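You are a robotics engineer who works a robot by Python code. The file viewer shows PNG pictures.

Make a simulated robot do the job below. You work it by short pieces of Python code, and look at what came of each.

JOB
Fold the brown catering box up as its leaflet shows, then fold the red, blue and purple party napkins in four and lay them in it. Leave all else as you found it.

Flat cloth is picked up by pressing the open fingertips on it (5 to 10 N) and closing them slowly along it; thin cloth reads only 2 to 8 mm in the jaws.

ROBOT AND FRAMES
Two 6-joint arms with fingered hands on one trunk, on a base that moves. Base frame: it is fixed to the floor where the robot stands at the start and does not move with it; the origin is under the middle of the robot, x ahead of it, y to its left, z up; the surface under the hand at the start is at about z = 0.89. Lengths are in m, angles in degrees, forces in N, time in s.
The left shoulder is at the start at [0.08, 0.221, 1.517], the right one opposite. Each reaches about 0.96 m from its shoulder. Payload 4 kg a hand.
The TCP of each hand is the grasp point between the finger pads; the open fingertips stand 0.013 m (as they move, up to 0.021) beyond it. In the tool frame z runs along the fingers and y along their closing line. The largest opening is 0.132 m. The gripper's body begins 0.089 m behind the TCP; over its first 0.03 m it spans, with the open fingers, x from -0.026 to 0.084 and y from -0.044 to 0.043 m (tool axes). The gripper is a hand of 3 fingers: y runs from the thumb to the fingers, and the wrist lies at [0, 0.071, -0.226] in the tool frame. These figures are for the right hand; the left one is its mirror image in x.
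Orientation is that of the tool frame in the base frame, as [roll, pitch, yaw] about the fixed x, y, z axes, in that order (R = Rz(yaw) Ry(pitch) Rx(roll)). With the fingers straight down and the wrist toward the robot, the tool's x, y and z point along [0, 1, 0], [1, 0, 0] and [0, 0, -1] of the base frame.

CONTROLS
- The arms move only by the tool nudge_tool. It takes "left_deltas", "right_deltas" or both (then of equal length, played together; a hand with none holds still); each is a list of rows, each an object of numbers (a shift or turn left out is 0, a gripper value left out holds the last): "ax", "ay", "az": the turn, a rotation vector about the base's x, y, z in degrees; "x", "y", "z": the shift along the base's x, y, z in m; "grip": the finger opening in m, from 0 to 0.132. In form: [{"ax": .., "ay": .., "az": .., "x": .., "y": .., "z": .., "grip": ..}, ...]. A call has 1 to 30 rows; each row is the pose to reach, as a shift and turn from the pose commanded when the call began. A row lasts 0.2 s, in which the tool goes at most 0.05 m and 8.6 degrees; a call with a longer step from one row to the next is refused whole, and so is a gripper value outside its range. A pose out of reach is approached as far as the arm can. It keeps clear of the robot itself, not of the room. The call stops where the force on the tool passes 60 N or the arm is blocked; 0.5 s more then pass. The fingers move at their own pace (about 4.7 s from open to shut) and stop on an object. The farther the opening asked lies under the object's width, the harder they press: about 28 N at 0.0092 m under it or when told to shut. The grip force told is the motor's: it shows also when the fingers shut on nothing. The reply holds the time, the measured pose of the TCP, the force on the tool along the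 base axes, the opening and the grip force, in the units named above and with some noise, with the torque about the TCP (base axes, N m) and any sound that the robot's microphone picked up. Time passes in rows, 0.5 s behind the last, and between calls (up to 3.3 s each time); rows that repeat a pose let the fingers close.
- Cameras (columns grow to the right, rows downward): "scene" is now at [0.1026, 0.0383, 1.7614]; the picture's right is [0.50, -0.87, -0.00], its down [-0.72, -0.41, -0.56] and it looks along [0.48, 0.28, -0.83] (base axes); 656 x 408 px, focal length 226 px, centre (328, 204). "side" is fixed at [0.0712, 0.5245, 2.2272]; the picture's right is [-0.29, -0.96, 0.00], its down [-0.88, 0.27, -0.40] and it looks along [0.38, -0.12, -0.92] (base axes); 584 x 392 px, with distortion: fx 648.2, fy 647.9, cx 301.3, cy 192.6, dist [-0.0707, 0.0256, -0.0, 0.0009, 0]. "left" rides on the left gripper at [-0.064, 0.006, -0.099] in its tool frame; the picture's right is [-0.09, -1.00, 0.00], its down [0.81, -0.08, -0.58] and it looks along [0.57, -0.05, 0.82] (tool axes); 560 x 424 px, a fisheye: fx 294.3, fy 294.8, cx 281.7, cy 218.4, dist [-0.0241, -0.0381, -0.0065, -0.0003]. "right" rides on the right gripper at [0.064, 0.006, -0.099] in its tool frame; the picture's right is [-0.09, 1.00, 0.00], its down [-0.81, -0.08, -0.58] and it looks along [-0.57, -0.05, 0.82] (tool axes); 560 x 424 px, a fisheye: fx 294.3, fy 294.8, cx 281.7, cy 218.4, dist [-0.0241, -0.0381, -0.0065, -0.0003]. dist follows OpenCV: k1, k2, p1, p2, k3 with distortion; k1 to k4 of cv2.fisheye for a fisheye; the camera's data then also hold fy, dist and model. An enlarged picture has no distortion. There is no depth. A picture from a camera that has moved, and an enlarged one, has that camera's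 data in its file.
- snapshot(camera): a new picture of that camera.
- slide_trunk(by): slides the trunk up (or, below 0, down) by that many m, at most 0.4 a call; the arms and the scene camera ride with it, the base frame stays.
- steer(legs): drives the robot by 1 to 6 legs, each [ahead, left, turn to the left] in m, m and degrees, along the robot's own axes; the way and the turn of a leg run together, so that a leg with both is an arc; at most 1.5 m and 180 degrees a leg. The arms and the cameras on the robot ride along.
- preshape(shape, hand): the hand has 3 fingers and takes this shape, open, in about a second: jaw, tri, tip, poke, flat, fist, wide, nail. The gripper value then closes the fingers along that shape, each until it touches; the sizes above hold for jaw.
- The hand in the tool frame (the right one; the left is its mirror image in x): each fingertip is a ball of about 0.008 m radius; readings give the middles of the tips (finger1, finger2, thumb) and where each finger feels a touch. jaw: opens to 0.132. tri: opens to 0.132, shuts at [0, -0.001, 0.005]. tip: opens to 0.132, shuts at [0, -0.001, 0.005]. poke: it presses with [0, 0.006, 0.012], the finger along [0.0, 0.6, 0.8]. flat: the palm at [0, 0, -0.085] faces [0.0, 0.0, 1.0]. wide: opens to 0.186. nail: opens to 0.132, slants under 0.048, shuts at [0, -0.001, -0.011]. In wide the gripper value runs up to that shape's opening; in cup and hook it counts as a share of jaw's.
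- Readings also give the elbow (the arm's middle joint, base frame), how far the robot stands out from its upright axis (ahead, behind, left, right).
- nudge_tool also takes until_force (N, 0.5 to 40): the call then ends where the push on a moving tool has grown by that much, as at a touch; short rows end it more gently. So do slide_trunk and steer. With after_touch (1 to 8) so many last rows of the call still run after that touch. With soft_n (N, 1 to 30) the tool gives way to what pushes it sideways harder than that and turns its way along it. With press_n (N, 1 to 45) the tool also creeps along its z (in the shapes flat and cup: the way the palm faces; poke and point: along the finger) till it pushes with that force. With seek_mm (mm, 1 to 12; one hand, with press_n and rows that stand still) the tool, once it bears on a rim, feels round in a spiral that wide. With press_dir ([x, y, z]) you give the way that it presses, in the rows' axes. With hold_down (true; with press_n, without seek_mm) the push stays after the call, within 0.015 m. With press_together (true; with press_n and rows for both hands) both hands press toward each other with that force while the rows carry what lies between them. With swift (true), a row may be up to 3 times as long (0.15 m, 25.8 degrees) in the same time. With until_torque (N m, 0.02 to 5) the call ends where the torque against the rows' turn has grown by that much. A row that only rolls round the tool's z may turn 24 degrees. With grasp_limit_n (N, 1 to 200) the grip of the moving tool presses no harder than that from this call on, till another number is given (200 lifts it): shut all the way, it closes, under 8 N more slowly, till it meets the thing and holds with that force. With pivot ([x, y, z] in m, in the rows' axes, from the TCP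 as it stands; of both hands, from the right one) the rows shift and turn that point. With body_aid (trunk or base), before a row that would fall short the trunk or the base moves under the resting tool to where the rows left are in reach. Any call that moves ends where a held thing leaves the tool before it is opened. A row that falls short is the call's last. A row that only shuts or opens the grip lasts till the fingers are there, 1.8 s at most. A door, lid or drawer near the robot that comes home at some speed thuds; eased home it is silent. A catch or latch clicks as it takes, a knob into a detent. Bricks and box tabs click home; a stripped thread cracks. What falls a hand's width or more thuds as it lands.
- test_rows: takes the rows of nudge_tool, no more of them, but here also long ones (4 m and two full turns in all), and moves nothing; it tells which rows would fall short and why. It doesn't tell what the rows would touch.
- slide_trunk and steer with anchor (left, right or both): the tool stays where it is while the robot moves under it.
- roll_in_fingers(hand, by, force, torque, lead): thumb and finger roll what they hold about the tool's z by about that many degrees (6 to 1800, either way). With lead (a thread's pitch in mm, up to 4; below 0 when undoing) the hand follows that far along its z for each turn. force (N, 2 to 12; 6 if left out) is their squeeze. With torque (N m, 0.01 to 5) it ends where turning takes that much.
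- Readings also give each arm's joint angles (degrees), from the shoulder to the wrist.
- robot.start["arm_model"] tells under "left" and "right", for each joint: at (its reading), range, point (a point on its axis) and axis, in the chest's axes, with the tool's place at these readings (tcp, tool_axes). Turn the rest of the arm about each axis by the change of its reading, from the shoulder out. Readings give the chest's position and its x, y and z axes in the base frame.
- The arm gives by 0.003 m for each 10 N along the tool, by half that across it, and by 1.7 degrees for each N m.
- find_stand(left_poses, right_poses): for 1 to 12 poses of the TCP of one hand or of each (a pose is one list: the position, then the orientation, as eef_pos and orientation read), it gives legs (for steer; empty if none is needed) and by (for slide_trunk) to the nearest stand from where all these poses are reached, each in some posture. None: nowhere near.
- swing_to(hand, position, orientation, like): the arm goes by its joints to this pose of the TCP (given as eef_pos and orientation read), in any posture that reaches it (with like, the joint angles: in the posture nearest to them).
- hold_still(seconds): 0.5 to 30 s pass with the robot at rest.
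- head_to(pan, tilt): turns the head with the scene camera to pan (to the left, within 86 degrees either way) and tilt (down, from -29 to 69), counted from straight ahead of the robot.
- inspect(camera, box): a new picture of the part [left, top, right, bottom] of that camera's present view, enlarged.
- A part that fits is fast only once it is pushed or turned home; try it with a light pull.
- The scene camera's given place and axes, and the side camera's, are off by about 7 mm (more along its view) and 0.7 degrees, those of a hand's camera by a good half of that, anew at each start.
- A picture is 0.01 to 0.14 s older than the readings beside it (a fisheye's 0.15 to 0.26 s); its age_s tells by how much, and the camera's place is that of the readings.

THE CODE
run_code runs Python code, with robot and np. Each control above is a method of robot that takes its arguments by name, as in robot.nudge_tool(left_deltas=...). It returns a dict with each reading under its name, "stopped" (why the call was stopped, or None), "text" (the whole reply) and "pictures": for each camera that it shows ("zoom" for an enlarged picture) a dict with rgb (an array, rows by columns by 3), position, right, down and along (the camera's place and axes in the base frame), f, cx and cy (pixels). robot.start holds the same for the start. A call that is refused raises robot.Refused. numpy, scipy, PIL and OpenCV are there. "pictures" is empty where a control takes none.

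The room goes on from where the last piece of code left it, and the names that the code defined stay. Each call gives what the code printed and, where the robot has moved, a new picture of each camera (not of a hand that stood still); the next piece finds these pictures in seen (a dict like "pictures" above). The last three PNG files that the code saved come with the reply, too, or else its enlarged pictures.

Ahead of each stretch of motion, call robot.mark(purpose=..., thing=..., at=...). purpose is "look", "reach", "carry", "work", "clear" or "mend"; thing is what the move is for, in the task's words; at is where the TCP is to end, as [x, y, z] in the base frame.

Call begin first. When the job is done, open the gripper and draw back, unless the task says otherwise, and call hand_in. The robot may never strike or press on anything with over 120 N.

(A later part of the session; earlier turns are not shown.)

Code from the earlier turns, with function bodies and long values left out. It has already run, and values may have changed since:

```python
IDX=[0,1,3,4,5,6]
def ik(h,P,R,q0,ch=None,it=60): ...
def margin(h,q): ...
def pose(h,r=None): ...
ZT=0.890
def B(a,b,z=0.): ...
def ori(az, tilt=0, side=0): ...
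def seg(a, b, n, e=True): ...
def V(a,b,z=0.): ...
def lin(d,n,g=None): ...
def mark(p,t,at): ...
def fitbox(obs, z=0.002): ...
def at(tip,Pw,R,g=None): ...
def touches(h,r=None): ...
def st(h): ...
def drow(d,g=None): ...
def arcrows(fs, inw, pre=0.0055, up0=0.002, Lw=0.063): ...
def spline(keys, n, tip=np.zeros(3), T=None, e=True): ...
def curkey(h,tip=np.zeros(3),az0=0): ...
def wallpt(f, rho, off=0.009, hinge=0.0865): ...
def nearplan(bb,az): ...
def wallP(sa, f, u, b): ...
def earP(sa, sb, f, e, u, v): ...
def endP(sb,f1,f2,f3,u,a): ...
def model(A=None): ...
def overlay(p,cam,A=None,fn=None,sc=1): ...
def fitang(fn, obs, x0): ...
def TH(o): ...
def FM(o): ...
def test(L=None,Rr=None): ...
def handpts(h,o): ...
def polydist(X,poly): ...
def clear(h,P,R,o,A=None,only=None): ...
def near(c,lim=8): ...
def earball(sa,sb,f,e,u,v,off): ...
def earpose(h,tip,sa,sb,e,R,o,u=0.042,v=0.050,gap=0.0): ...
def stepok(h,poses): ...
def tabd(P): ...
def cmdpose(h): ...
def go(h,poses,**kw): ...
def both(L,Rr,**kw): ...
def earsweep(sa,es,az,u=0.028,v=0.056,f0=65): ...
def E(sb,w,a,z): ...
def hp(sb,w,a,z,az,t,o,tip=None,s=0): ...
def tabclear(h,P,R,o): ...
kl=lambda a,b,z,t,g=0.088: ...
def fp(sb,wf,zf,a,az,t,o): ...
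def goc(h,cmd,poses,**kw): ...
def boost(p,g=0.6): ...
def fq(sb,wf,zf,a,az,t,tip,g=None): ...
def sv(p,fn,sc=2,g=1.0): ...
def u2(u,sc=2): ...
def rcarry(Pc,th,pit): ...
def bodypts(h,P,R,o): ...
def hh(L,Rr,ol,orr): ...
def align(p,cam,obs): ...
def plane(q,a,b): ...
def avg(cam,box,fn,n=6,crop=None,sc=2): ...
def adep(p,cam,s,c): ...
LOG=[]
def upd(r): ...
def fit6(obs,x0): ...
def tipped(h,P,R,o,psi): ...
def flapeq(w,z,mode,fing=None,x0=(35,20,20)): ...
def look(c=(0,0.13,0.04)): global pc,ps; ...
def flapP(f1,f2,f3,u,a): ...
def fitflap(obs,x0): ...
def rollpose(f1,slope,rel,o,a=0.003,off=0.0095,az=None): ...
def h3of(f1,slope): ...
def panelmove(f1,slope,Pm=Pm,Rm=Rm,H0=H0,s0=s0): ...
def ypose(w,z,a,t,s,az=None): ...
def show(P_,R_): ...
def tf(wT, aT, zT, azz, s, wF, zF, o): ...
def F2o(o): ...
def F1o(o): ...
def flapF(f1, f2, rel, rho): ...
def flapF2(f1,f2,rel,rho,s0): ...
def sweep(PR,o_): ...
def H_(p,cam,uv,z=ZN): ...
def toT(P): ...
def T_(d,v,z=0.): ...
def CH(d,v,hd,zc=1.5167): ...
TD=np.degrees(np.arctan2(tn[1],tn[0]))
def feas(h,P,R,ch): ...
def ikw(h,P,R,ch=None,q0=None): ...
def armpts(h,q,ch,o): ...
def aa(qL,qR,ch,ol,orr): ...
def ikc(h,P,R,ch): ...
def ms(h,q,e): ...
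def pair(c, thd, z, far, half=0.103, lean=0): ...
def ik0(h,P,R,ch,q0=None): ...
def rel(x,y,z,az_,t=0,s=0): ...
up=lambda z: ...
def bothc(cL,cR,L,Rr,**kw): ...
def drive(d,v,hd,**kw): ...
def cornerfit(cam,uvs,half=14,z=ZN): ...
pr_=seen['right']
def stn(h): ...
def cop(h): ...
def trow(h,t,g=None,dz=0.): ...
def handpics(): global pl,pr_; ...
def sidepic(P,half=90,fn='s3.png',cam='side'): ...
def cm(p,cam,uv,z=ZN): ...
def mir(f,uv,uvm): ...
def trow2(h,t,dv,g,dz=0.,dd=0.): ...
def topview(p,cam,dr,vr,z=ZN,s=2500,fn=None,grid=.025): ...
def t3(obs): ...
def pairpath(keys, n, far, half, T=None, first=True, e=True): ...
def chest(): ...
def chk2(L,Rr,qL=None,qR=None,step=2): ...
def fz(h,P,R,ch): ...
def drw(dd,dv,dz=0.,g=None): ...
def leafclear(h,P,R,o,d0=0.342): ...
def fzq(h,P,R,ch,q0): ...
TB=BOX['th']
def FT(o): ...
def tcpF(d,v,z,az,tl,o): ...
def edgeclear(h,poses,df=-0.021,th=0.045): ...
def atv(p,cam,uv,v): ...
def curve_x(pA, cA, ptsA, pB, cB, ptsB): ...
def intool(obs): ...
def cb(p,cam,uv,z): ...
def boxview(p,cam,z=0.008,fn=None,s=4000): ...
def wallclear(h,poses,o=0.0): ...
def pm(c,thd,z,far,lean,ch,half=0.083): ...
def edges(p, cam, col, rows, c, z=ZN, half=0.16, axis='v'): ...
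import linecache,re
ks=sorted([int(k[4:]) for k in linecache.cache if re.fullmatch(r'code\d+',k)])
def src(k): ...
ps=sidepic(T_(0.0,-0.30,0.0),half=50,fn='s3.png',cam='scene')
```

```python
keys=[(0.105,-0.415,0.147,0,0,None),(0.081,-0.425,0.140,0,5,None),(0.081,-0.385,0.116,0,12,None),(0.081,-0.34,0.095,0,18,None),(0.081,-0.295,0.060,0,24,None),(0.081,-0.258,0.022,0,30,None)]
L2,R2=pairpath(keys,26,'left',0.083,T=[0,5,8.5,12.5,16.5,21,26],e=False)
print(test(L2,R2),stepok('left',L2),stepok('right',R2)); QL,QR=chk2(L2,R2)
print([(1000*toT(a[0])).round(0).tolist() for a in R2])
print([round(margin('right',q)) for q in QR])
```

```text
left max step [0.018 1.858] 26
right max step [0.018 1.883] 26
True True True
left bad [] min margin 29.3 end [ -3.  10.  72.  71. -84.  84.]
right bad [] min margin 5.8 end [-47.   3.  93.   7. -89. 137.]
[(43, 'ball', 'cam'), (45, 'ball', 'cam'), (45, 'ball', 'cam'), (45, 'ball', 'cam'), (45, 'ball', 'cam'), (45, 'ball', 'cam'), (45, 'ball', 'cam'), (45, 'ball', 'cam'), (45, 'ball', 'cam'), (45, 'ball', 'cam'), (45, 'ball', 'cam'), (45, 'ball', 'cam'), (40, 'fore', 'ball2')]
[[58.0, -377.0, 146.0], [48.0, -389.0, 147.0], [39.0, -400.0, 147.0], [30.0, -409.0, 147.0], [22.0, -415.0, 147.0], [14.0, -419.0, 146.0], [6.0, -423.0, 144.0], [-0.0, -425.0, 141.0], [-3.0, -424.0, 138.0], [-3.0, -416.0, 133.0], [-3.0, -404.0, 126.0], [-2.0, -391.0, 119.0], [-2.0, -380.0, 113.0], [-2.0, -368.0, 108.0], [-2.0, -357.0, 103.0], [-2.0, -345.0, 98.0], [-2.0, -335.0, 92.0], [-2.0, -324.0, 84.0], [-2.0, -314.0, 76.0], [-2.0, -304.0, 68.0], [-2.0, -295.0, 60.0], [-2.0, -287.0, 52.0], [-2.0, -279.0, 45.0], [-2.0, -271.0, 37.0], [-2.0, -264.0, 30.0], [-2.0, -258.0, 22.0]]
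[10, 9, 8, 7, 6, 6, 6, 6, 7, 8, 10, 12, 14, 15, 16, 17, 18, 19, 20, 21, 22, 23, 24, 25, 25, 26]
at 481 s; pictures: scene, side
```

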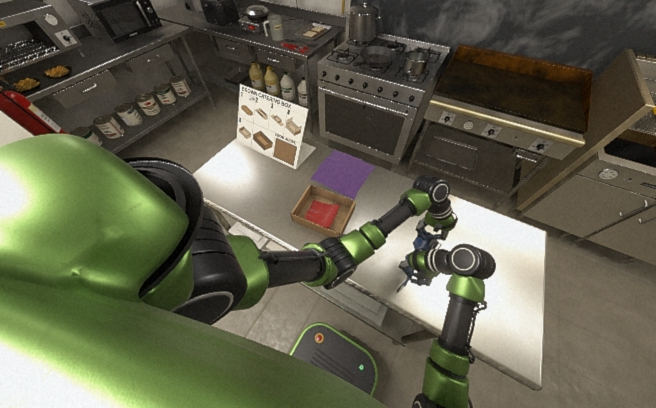

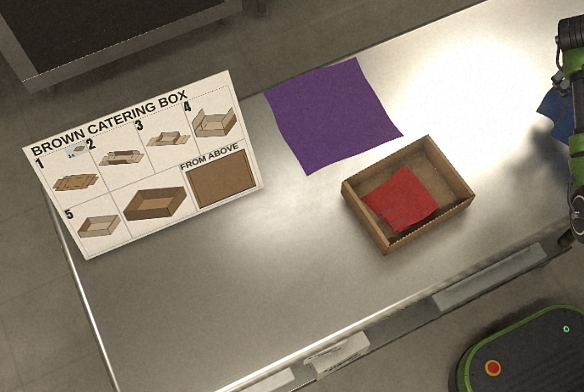

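```python
mark('work','blue napkin',R2[-1][0])
r=both(L2[:18],R2[:18]); stn('left'); stn('right'); handpics()
ps=sidepic(T_(0.08,-0.35,0.04),half=55,fn='s3.png',cam='scene')
```

```text
left t 484.8 None tcp [ 163.7 -323.4   84.4] tips [[175.4, -317.7, 79.2], [151.3, -317.9, 79.6], [163.6, -329.8, 85.6]] 
     touch [] F [ 0.6 -0.7  1.6] open 0.0064 gf 12.1
  right t 484.8 None tcp [  -1.9 -323.2   84.5] tips [[10.4, -331.5, 84.5], [-14.2, -330.8, 84.1], [-2.8, -317.0, 79.9]] 
     touch [] F [ 2.  -0.7 -0.1] open 0.0081 gf 12.3
at 488 s; pictures: scene, right, left, side, s1.png, s2.png, s3.png
```

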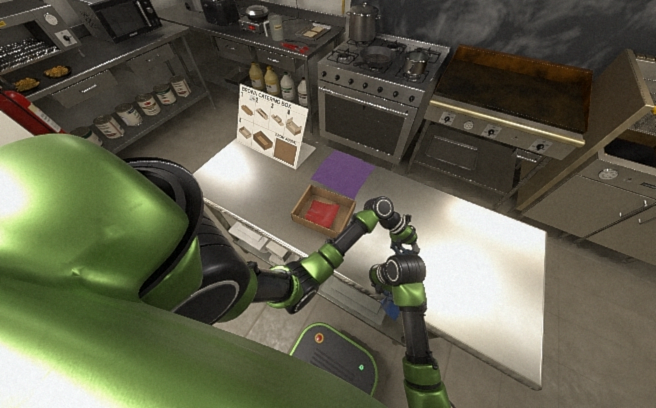

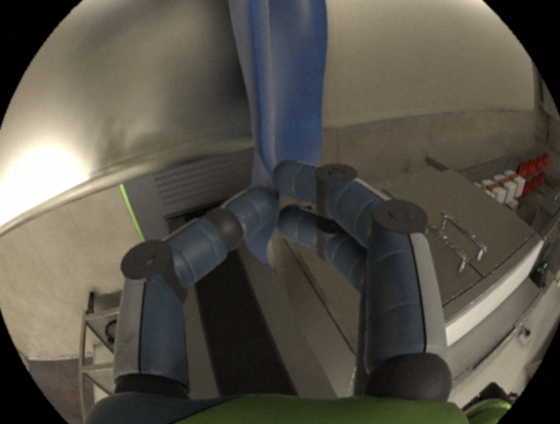

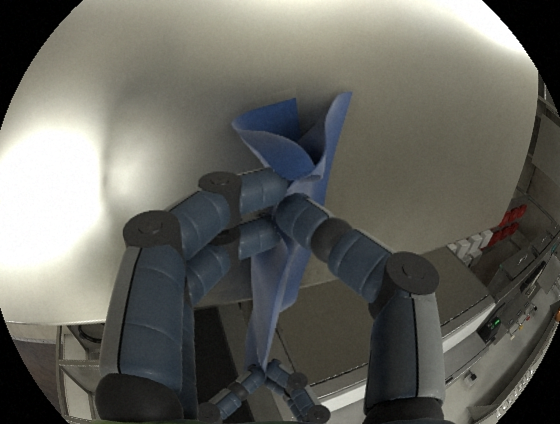

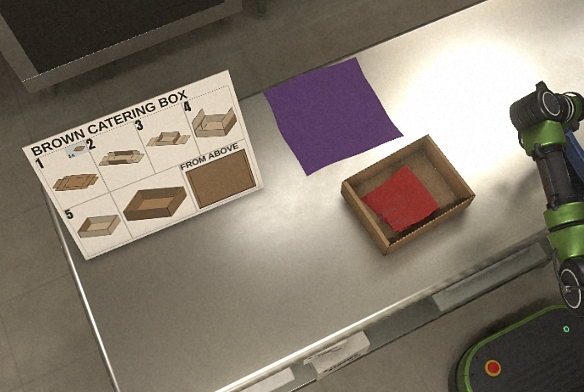

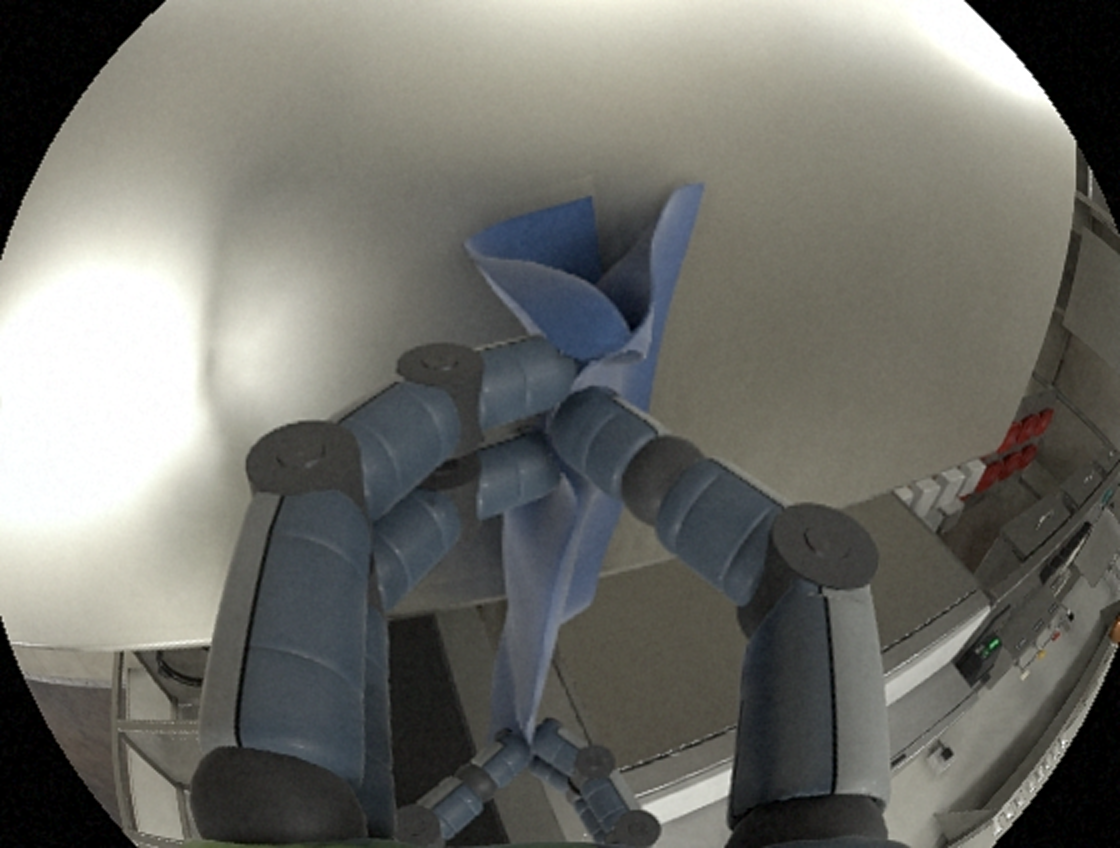

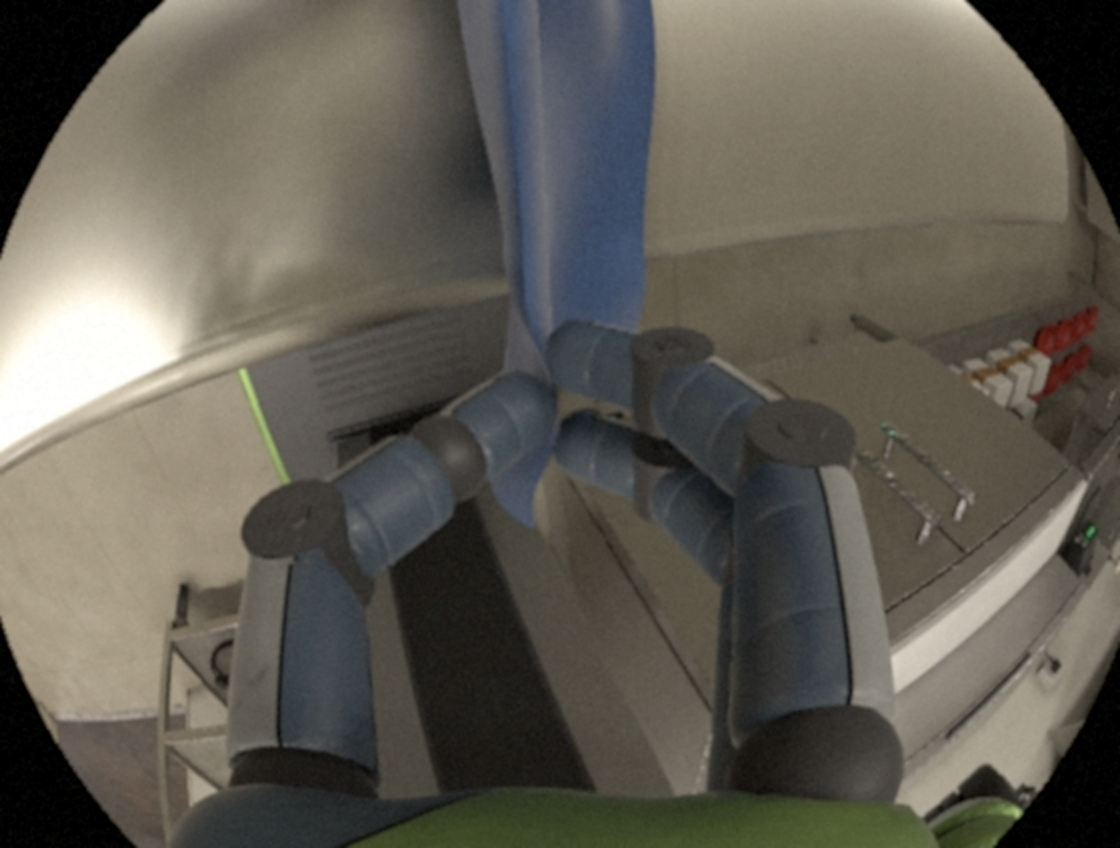

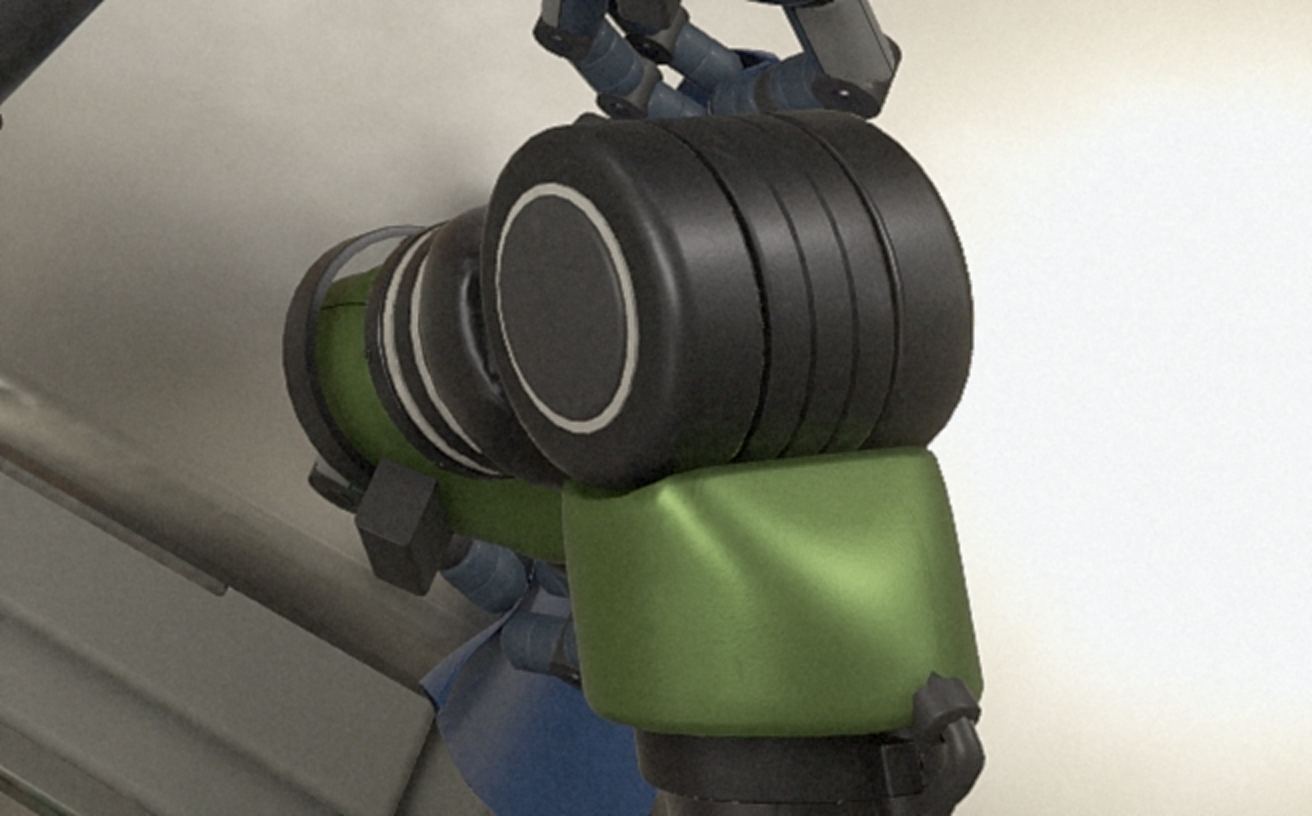

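```python
r=both(L2[18:],R2[18:]); stn('left'); stn('right'); handpics()
ps=sidepic(T_(0.08,-0.33,0.01),half=55,fn='s3.png',cam='scene')
```

```text
left t 494.5 None tcp [ 164.3 -257.2   21.7] tips [[176.0, -252.4, 15.7], [151.9, -252.7, 16.1], [164.3, -263.3, 23.9]] 
     touch [] F [-0.1 -0.2  2.2] open 0.0064 gf 12.2
  right t 494.5 None tcp [  -2.5 -257.6   21.9] tips [[9.9, -265.6, 23.3], [-14.2, -265.7, 23.4], [-3.4, -252.2, 16.2]] 
     touch [] F [ 2.9 -0.1  0.3] open 0.0078 gf 11.6
at 497 s; pictures: scene, right, left, side, s1.png, s2.png, s3.png
```

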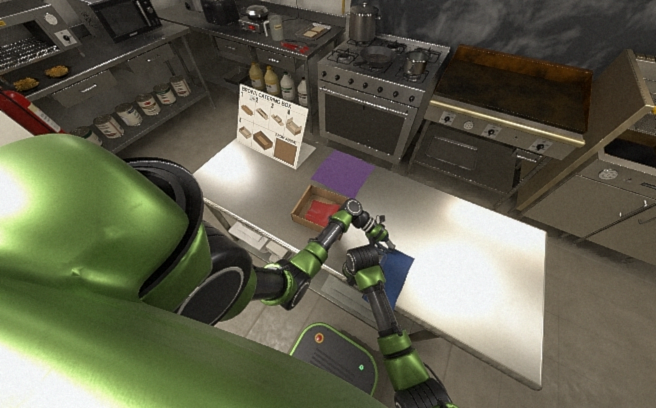

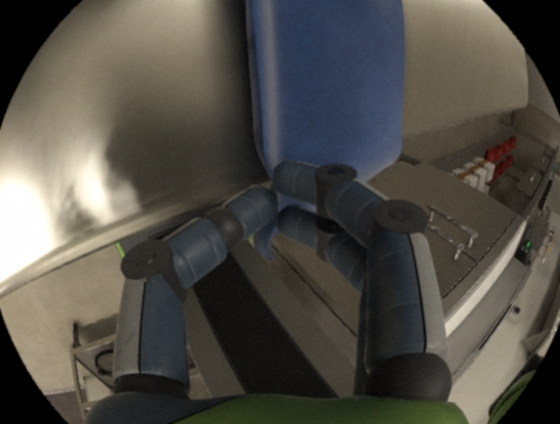

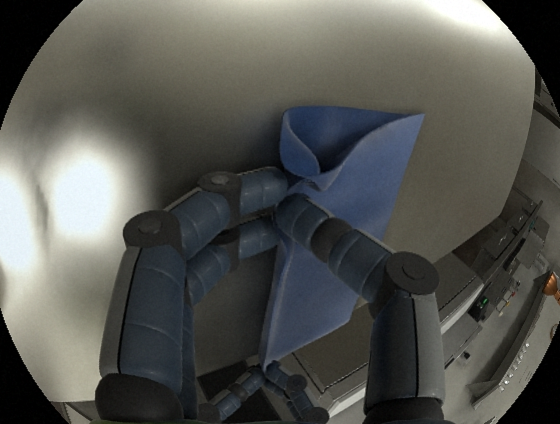

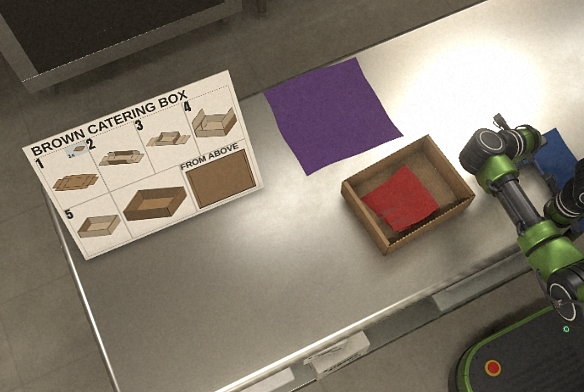

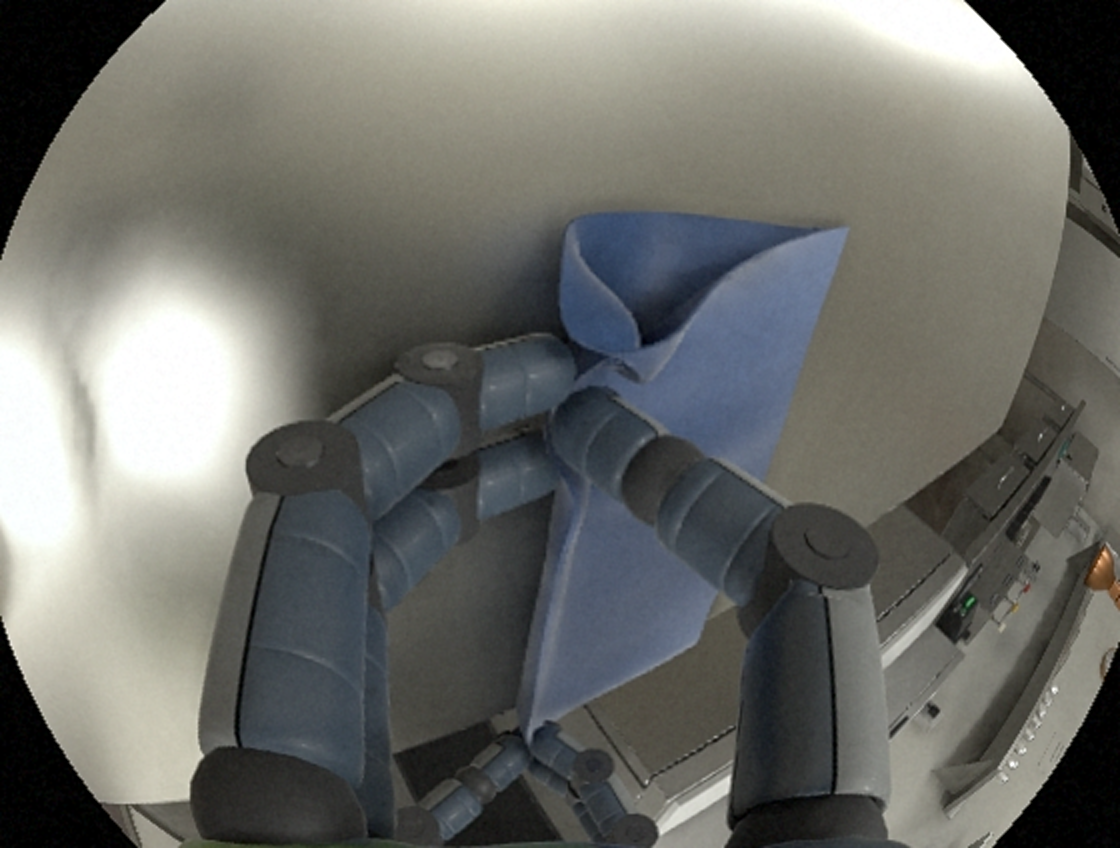

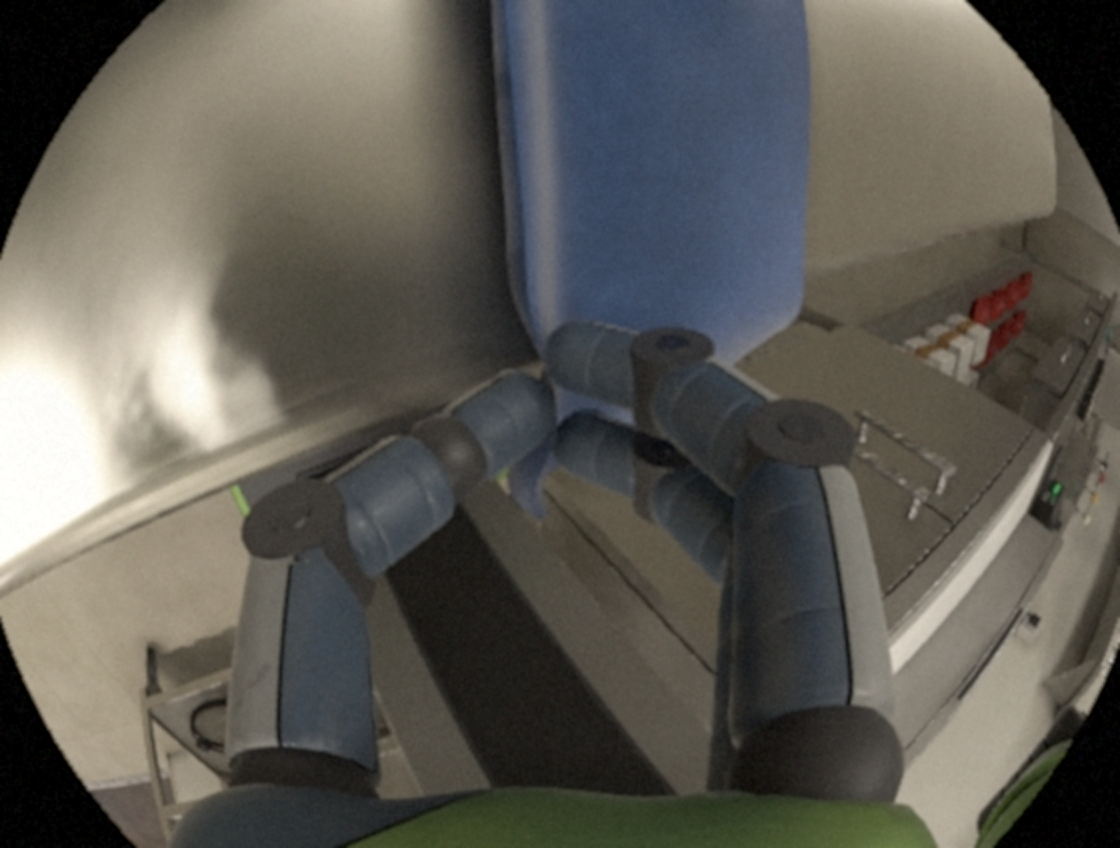

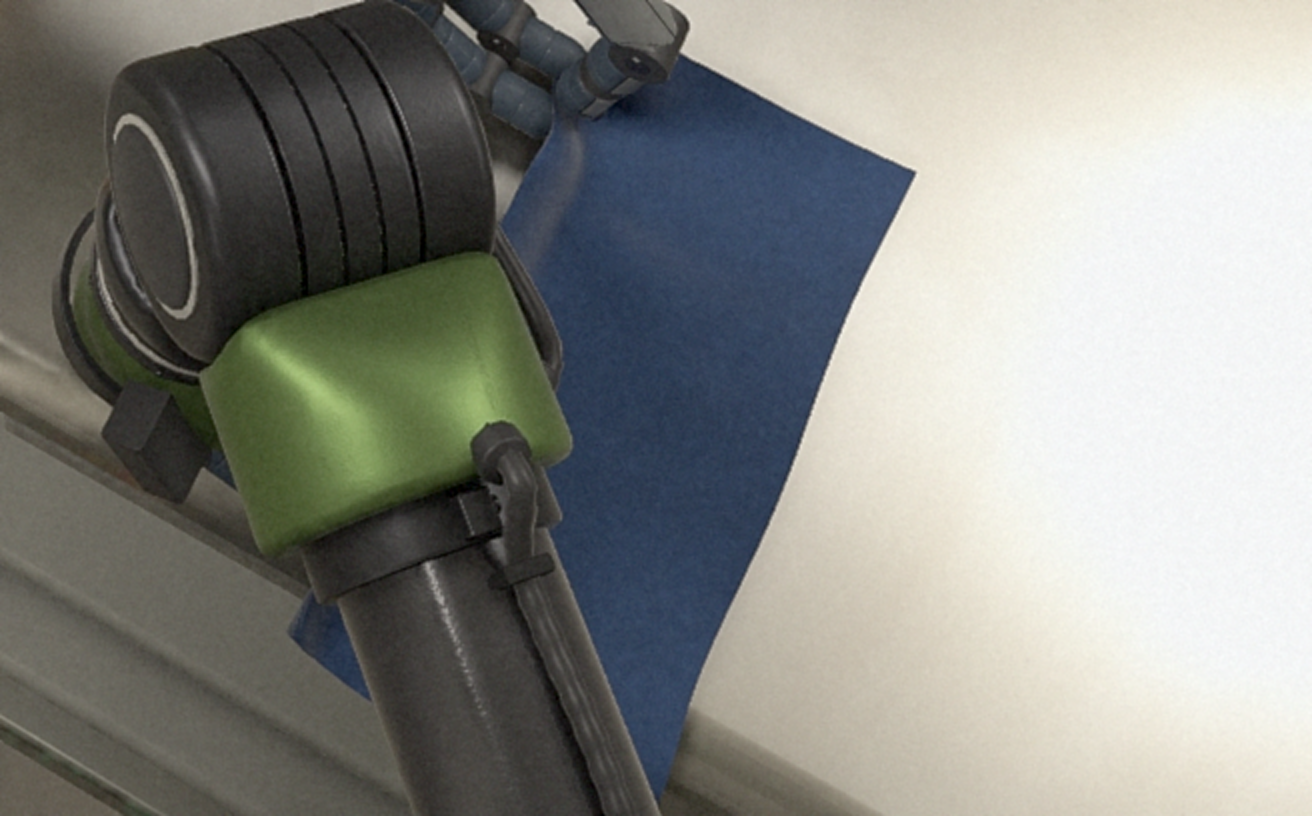

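```python
kL=curkey('left',az0=TD+90); kR=curkey('right',az0=TD-90); T=[0,4,7,11.5,16]
L=spline([kL,(T_(0.1643,-0.243,0.028),TD+90,30,0,0.03),(T_(0.165,-0.207,0.06),TD+90,26,0,0.03),(T_(0.172,-0.11,0.13),TD+96,14,0,0.03),(T_(0.18,-0.01,0.15),TD+110,5,0,0.03)],16,T=T,e=False)
Rr=spline([kR,(T_(-0.0025,-0.243,0.028),TD-90,-30,0,0.03),(T_(-0.001,-0.218,0.056),TD-92,-26,0,0.03),(T_(0.012,-0.255,0.090),TD-106,-13,0,0.04),(T_(0.03,-0.315,0.10),TD-128,0,0,0.055)],16,T=T,e=False)
print(test(L,Rr)); QL,QR=chk2(L,Rr,step=1)
print(stepok('left',L),stepok('right',Rr))
for v0 in (-0.276,-0.2,-0.1,0.0,0.04,0.08):
    q,e=ik('right',Rr[-1][0],Rr[-1][1],QR[-1],CH(-0.3515,v0,8.5),150); print(v0,ms('right',q,e),q[IDX].round(0))
A=TD-180; VG=-0.32
for v0 in (0.0,0.03,0.06,0.09):
    q0=QR[-1]; out=[]
    for P,R,zc in [(T_(-0.01,VG,0.055),ori(A+15,25),1.517),(tcpF(-0.065,VG,-0.005,A,48,0.055),ori(A,48),1.517),(tcpF(-0.055,VG,-0.033,A,55,0.055),ori(A,55),1.517),(tcpF(-0.015,VG,0.017,A,55,0.0),ori(A,55),1.517),(T_(0.045,VG,0.18),ori(A+4,32),1.583),(T_(0.15,-0.25,0.29),ori(TD-150),1.583),(B(0,-0.11,0.333),ori(TB-119),1.583),(B(0,-0.064,0.32),ori(TB-106),1.583),(B(0,-0.056,0.265),ori(TB-91),1.583),(B(0,0.02,0.205),ori(TB-90,-13),1.583),(B(0,0.08,0.13),ori(TB-90,-8),1.583),(B(0,-0.008,0.09),ori(TB-90,12),1.583),(B(0,-0.04,0.045),ori(TB-90,5),1.583)]:
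        ch=CH(-0.3515,v0,8.5,zc); q,e=ik('right',P,R,q0,ch,200); q0=q; out.append(ms('right',q,e).strip())
    print(v0,out)
```

```text
True
left bad [] min margin 10.2 end [  17.   12.  102.   47. -104.  109.]
right bad [] min margin 18.0 end [-26. -13. 121.  17. -72. 154.]
[(36, 'fore', 'ball2'), (34, 'fore', 'ball2'), (33, 'fore', 'ball2'), (31, 'fore', 'ball2'), (28, 'fore', 'ball2'), (26, 'fore', 'ball2'), (32, 'fore', 'ball2'), (48, 'fore', 'ball2'), (65, 'th2.4', 'cam'), (76, 'th2.0', 'cam'), (101, 'th2.0', 'cam'), (133, 'th2.0', 'cam'), (158, 'th2.0', 'palm'), (183, 'th1.6', 'th2.0'), (211, 'th2.0', 'th2.0'), (243, 'th2.0', 'th2.0')]
left max step [0.029 4.241] 16
right max step [0.016 6.314] 16
True True
-0.276  18 [-26. -13. 121.  17. -72. 154.]
-0.2  22 [-11. -16. 124.  26. -77. 140.]
-0.1  22 [ 11. -16. 124.  35. -87. 122.]
0.0  15 [ 30. -11. 119.  40. -99. 108.]
0.04  11 [  36.   -8.  116.   41. -103.  104.]
0.08   8 [  41.   -4.  113.   42. -106.  100.]
0.0 ['29', '26', '23', '32', '22', '18', '12', '11', '11', '20', '37', '35', '39']
0.03 ['31', '24', '22', '32', '24', '17', '10', '9', '8', '18', '34', '32', '36']
0.06 ['33', '22', '21', '29', '26', '16', '8', '7', '6', '15', '31', '29', '33']
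0.09 ['34', '21', '20', '27', '29', '14', '6', '5', '3', '13', '29', '26', '30']
at 497 s; pictures: scene, side
```

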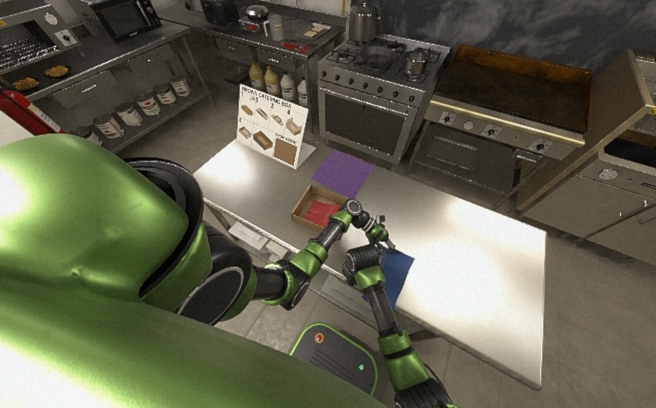

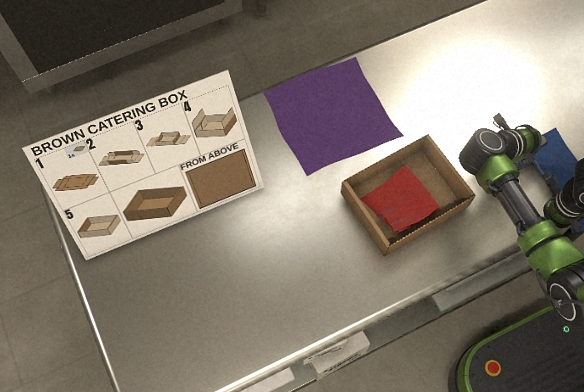

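```python
wc=wallclear('left',L); print(wc)
assert min(w[0] for w in wc)>15
mark('clear','blue napkin',Rr[-1][0])
r=both(L,Rr); stn('left'); stn('right'); handpics()
topview(pr_,'right',(-0.1,0.25),(-0.45,-0.19),z=ZT+0.003,fn='s1.png',s=3000);
ps=sidepic(T_(0.08,-0.32,0.01),half=55,fn='s3.png',cam='scene')
```

```text
[(68, 'ball2'), (67, 'ball2'), (66, 'ball2'), (66, 'ball2'), (71, 'ball2'), (70, 'f22.4'), (60, 'f22.0'), (50, 'f22.0'), (48, 'f21.4'), (46, 'f20.8'), (45, 'f20.0'), (48, 'f10.0'), (55, 'f20.0'), (65, 'f20.0'), (72, 'th0.0'), (76, 'th0.0')]
  left t 501.2 None tcp [180.2 -11.6 150.7] tips [[183.4, 13.7, 144.3], [161.7, 5.2, 144.0], [188.9, -34.7, 148.5]] 
     touch [] F [ 0.9 -1.   2.6] open 0.0299 gf 0.2
  right t 501.2 None tcp [  29.4 -315.7  100.8] tips [[17.3, -350.8, 95.3], [-1.6, -335.7, 95.2], [51.5, -286.9, 97.7]] 
     touch [] F [ 0.6  0.2 -0.4] open 0.0548 gf 0.0
at 501 s; pictures: scene, right, left, side, s2.png, s1.png, s3.png
```

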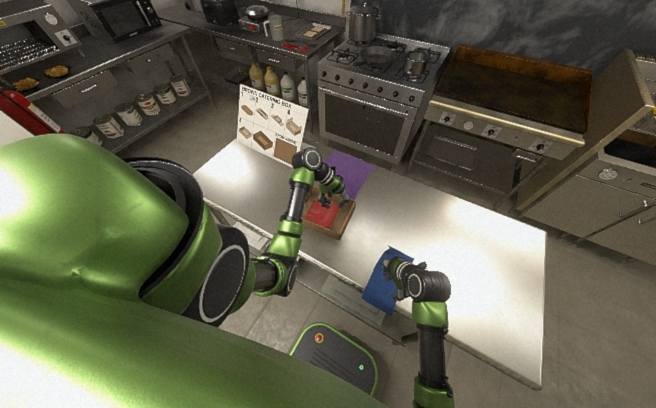

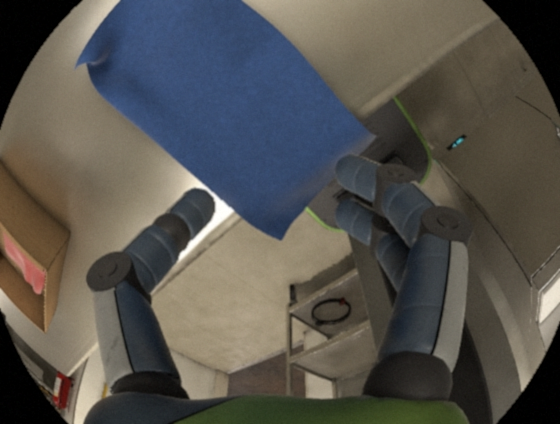

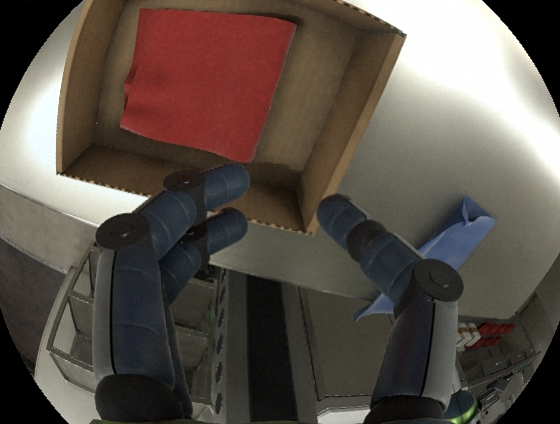

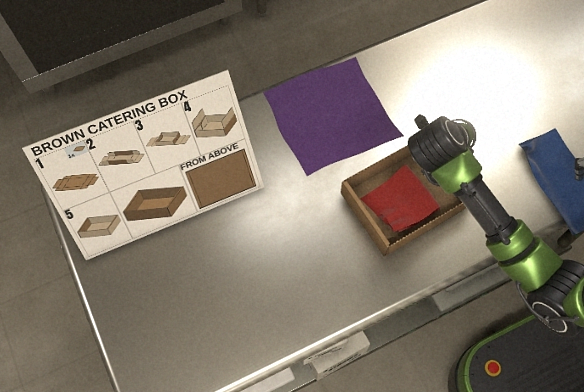

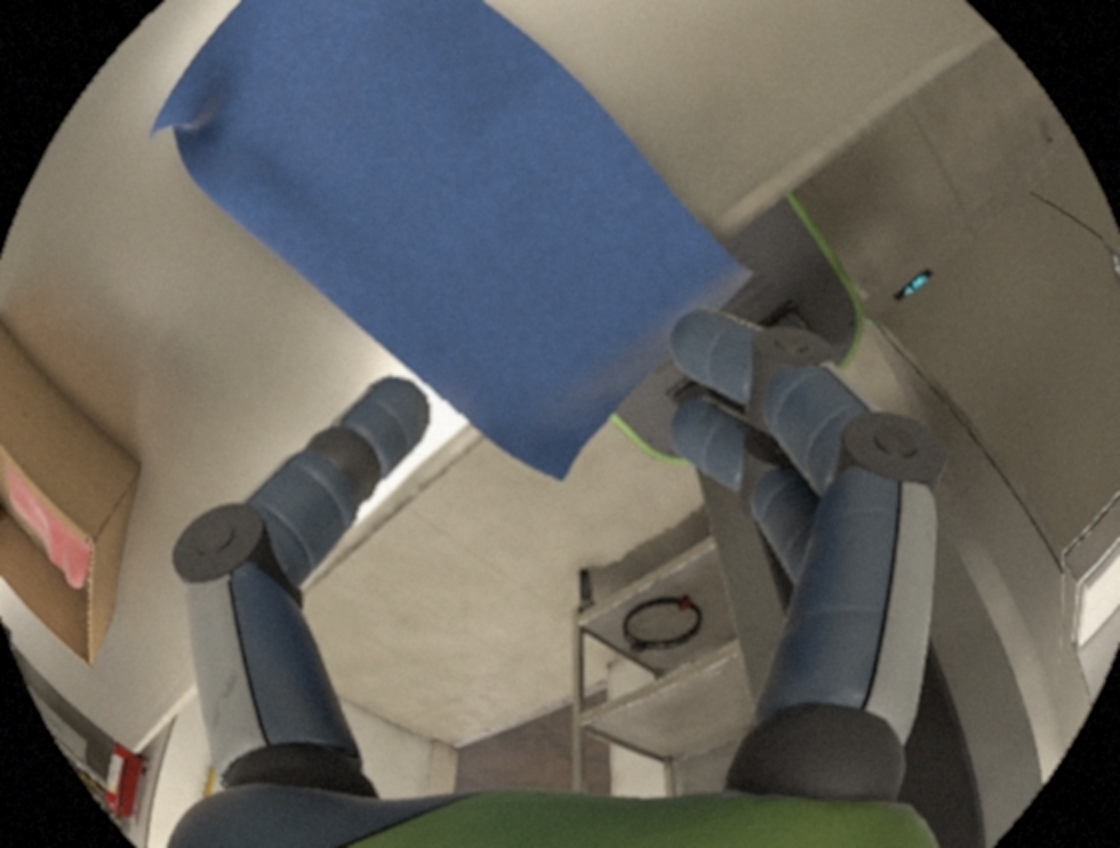

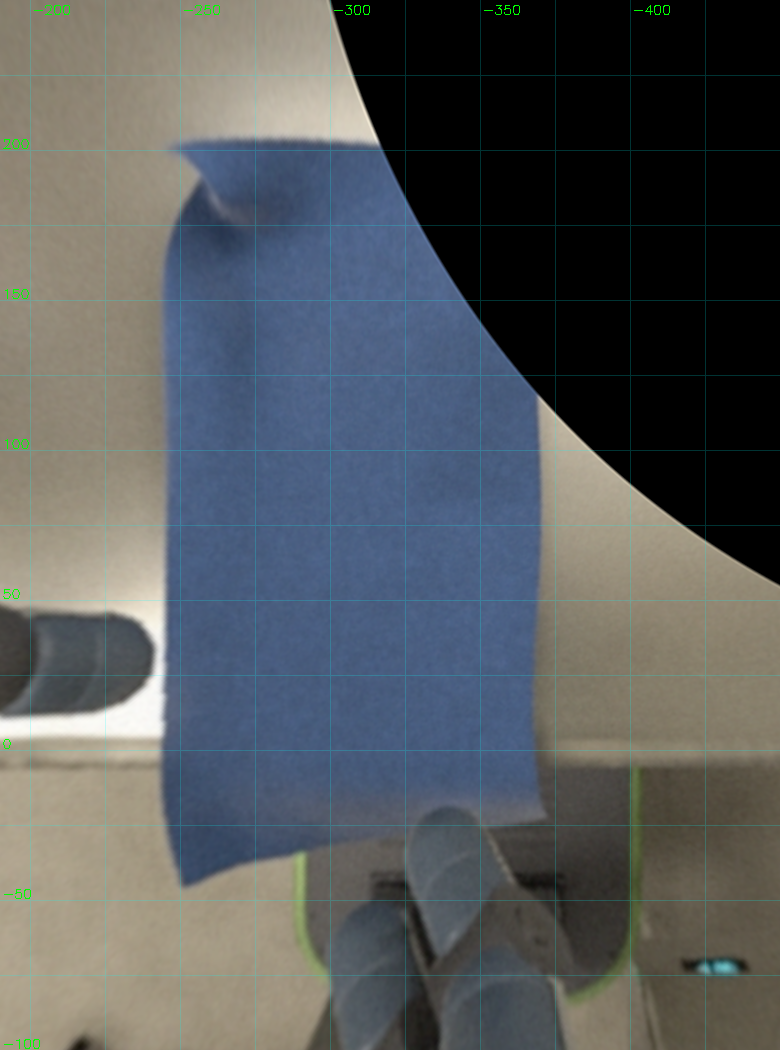

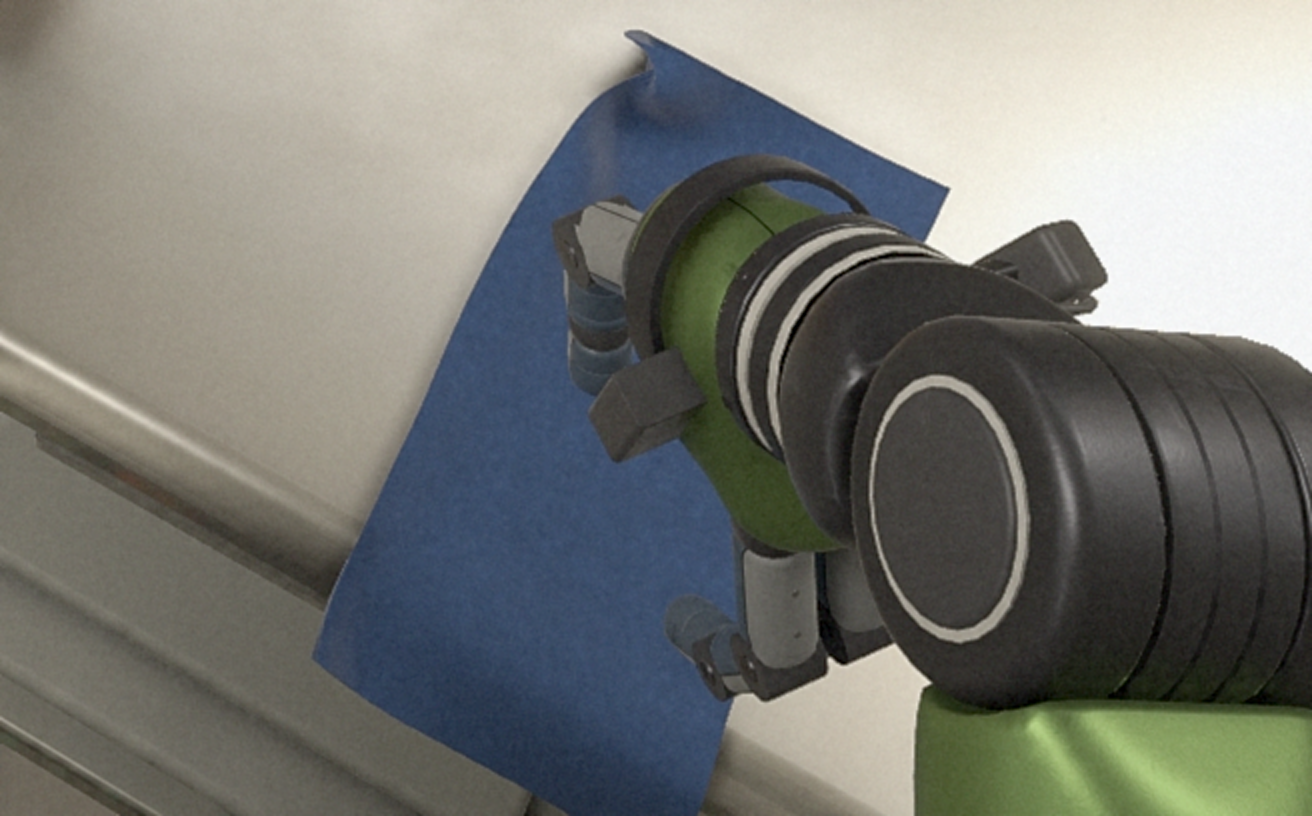

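```python
mark('reach','blue napkin',pose('right')[0])
r=drive(-0.3515,0.0,8.5,anchor='right'); stn('left'); stn('right'); print(r['right_joint angles'])
handpics()
topview(pr_,'right',(-0.1,0.25),(-0.45,-0.19),z=ZT+0.003,fn='s1.png',s=3000);
ps=sidepic(T_(0.0,-0.31,0.0),half=35,fn='s3.png',cam='scene')
psd=sidepic(T_(0.08,-0.29,0.0),half=70,fn='s2.png',cam='side')
```

```text
leg [-0.001  0.276] 0.0
t 507.4 None at [-0.3508  0.0049  0.    ] 8.5
  left t 507.4 None tcp [180.  268.5 150.3] tips [[183.3, 293.7, 143.9], [161.6, 285.2, 143.6], [188.8, 245.4, 148.1]] 
     touch [] F [ 0.6 -0.9  2.3] open 0.0299 gf 0.0
  right t 507.4 None tcp [  29.5 -311.4  100.2] tips [[17.5, -346.5, 94.6], [-1.4, -331.4, 94.6], [51.6, -282.5, 97.2]] 
     touch [] F [ 0.5  0.  -0.5] open 0.0548 gf 0.0
[30.3, -11.8, 0.0, 120.6, 40.5, -99.3, 107.8]
at 507 s; pictures: scene, right, left, side, s1.png, s3.png, s2.png
```

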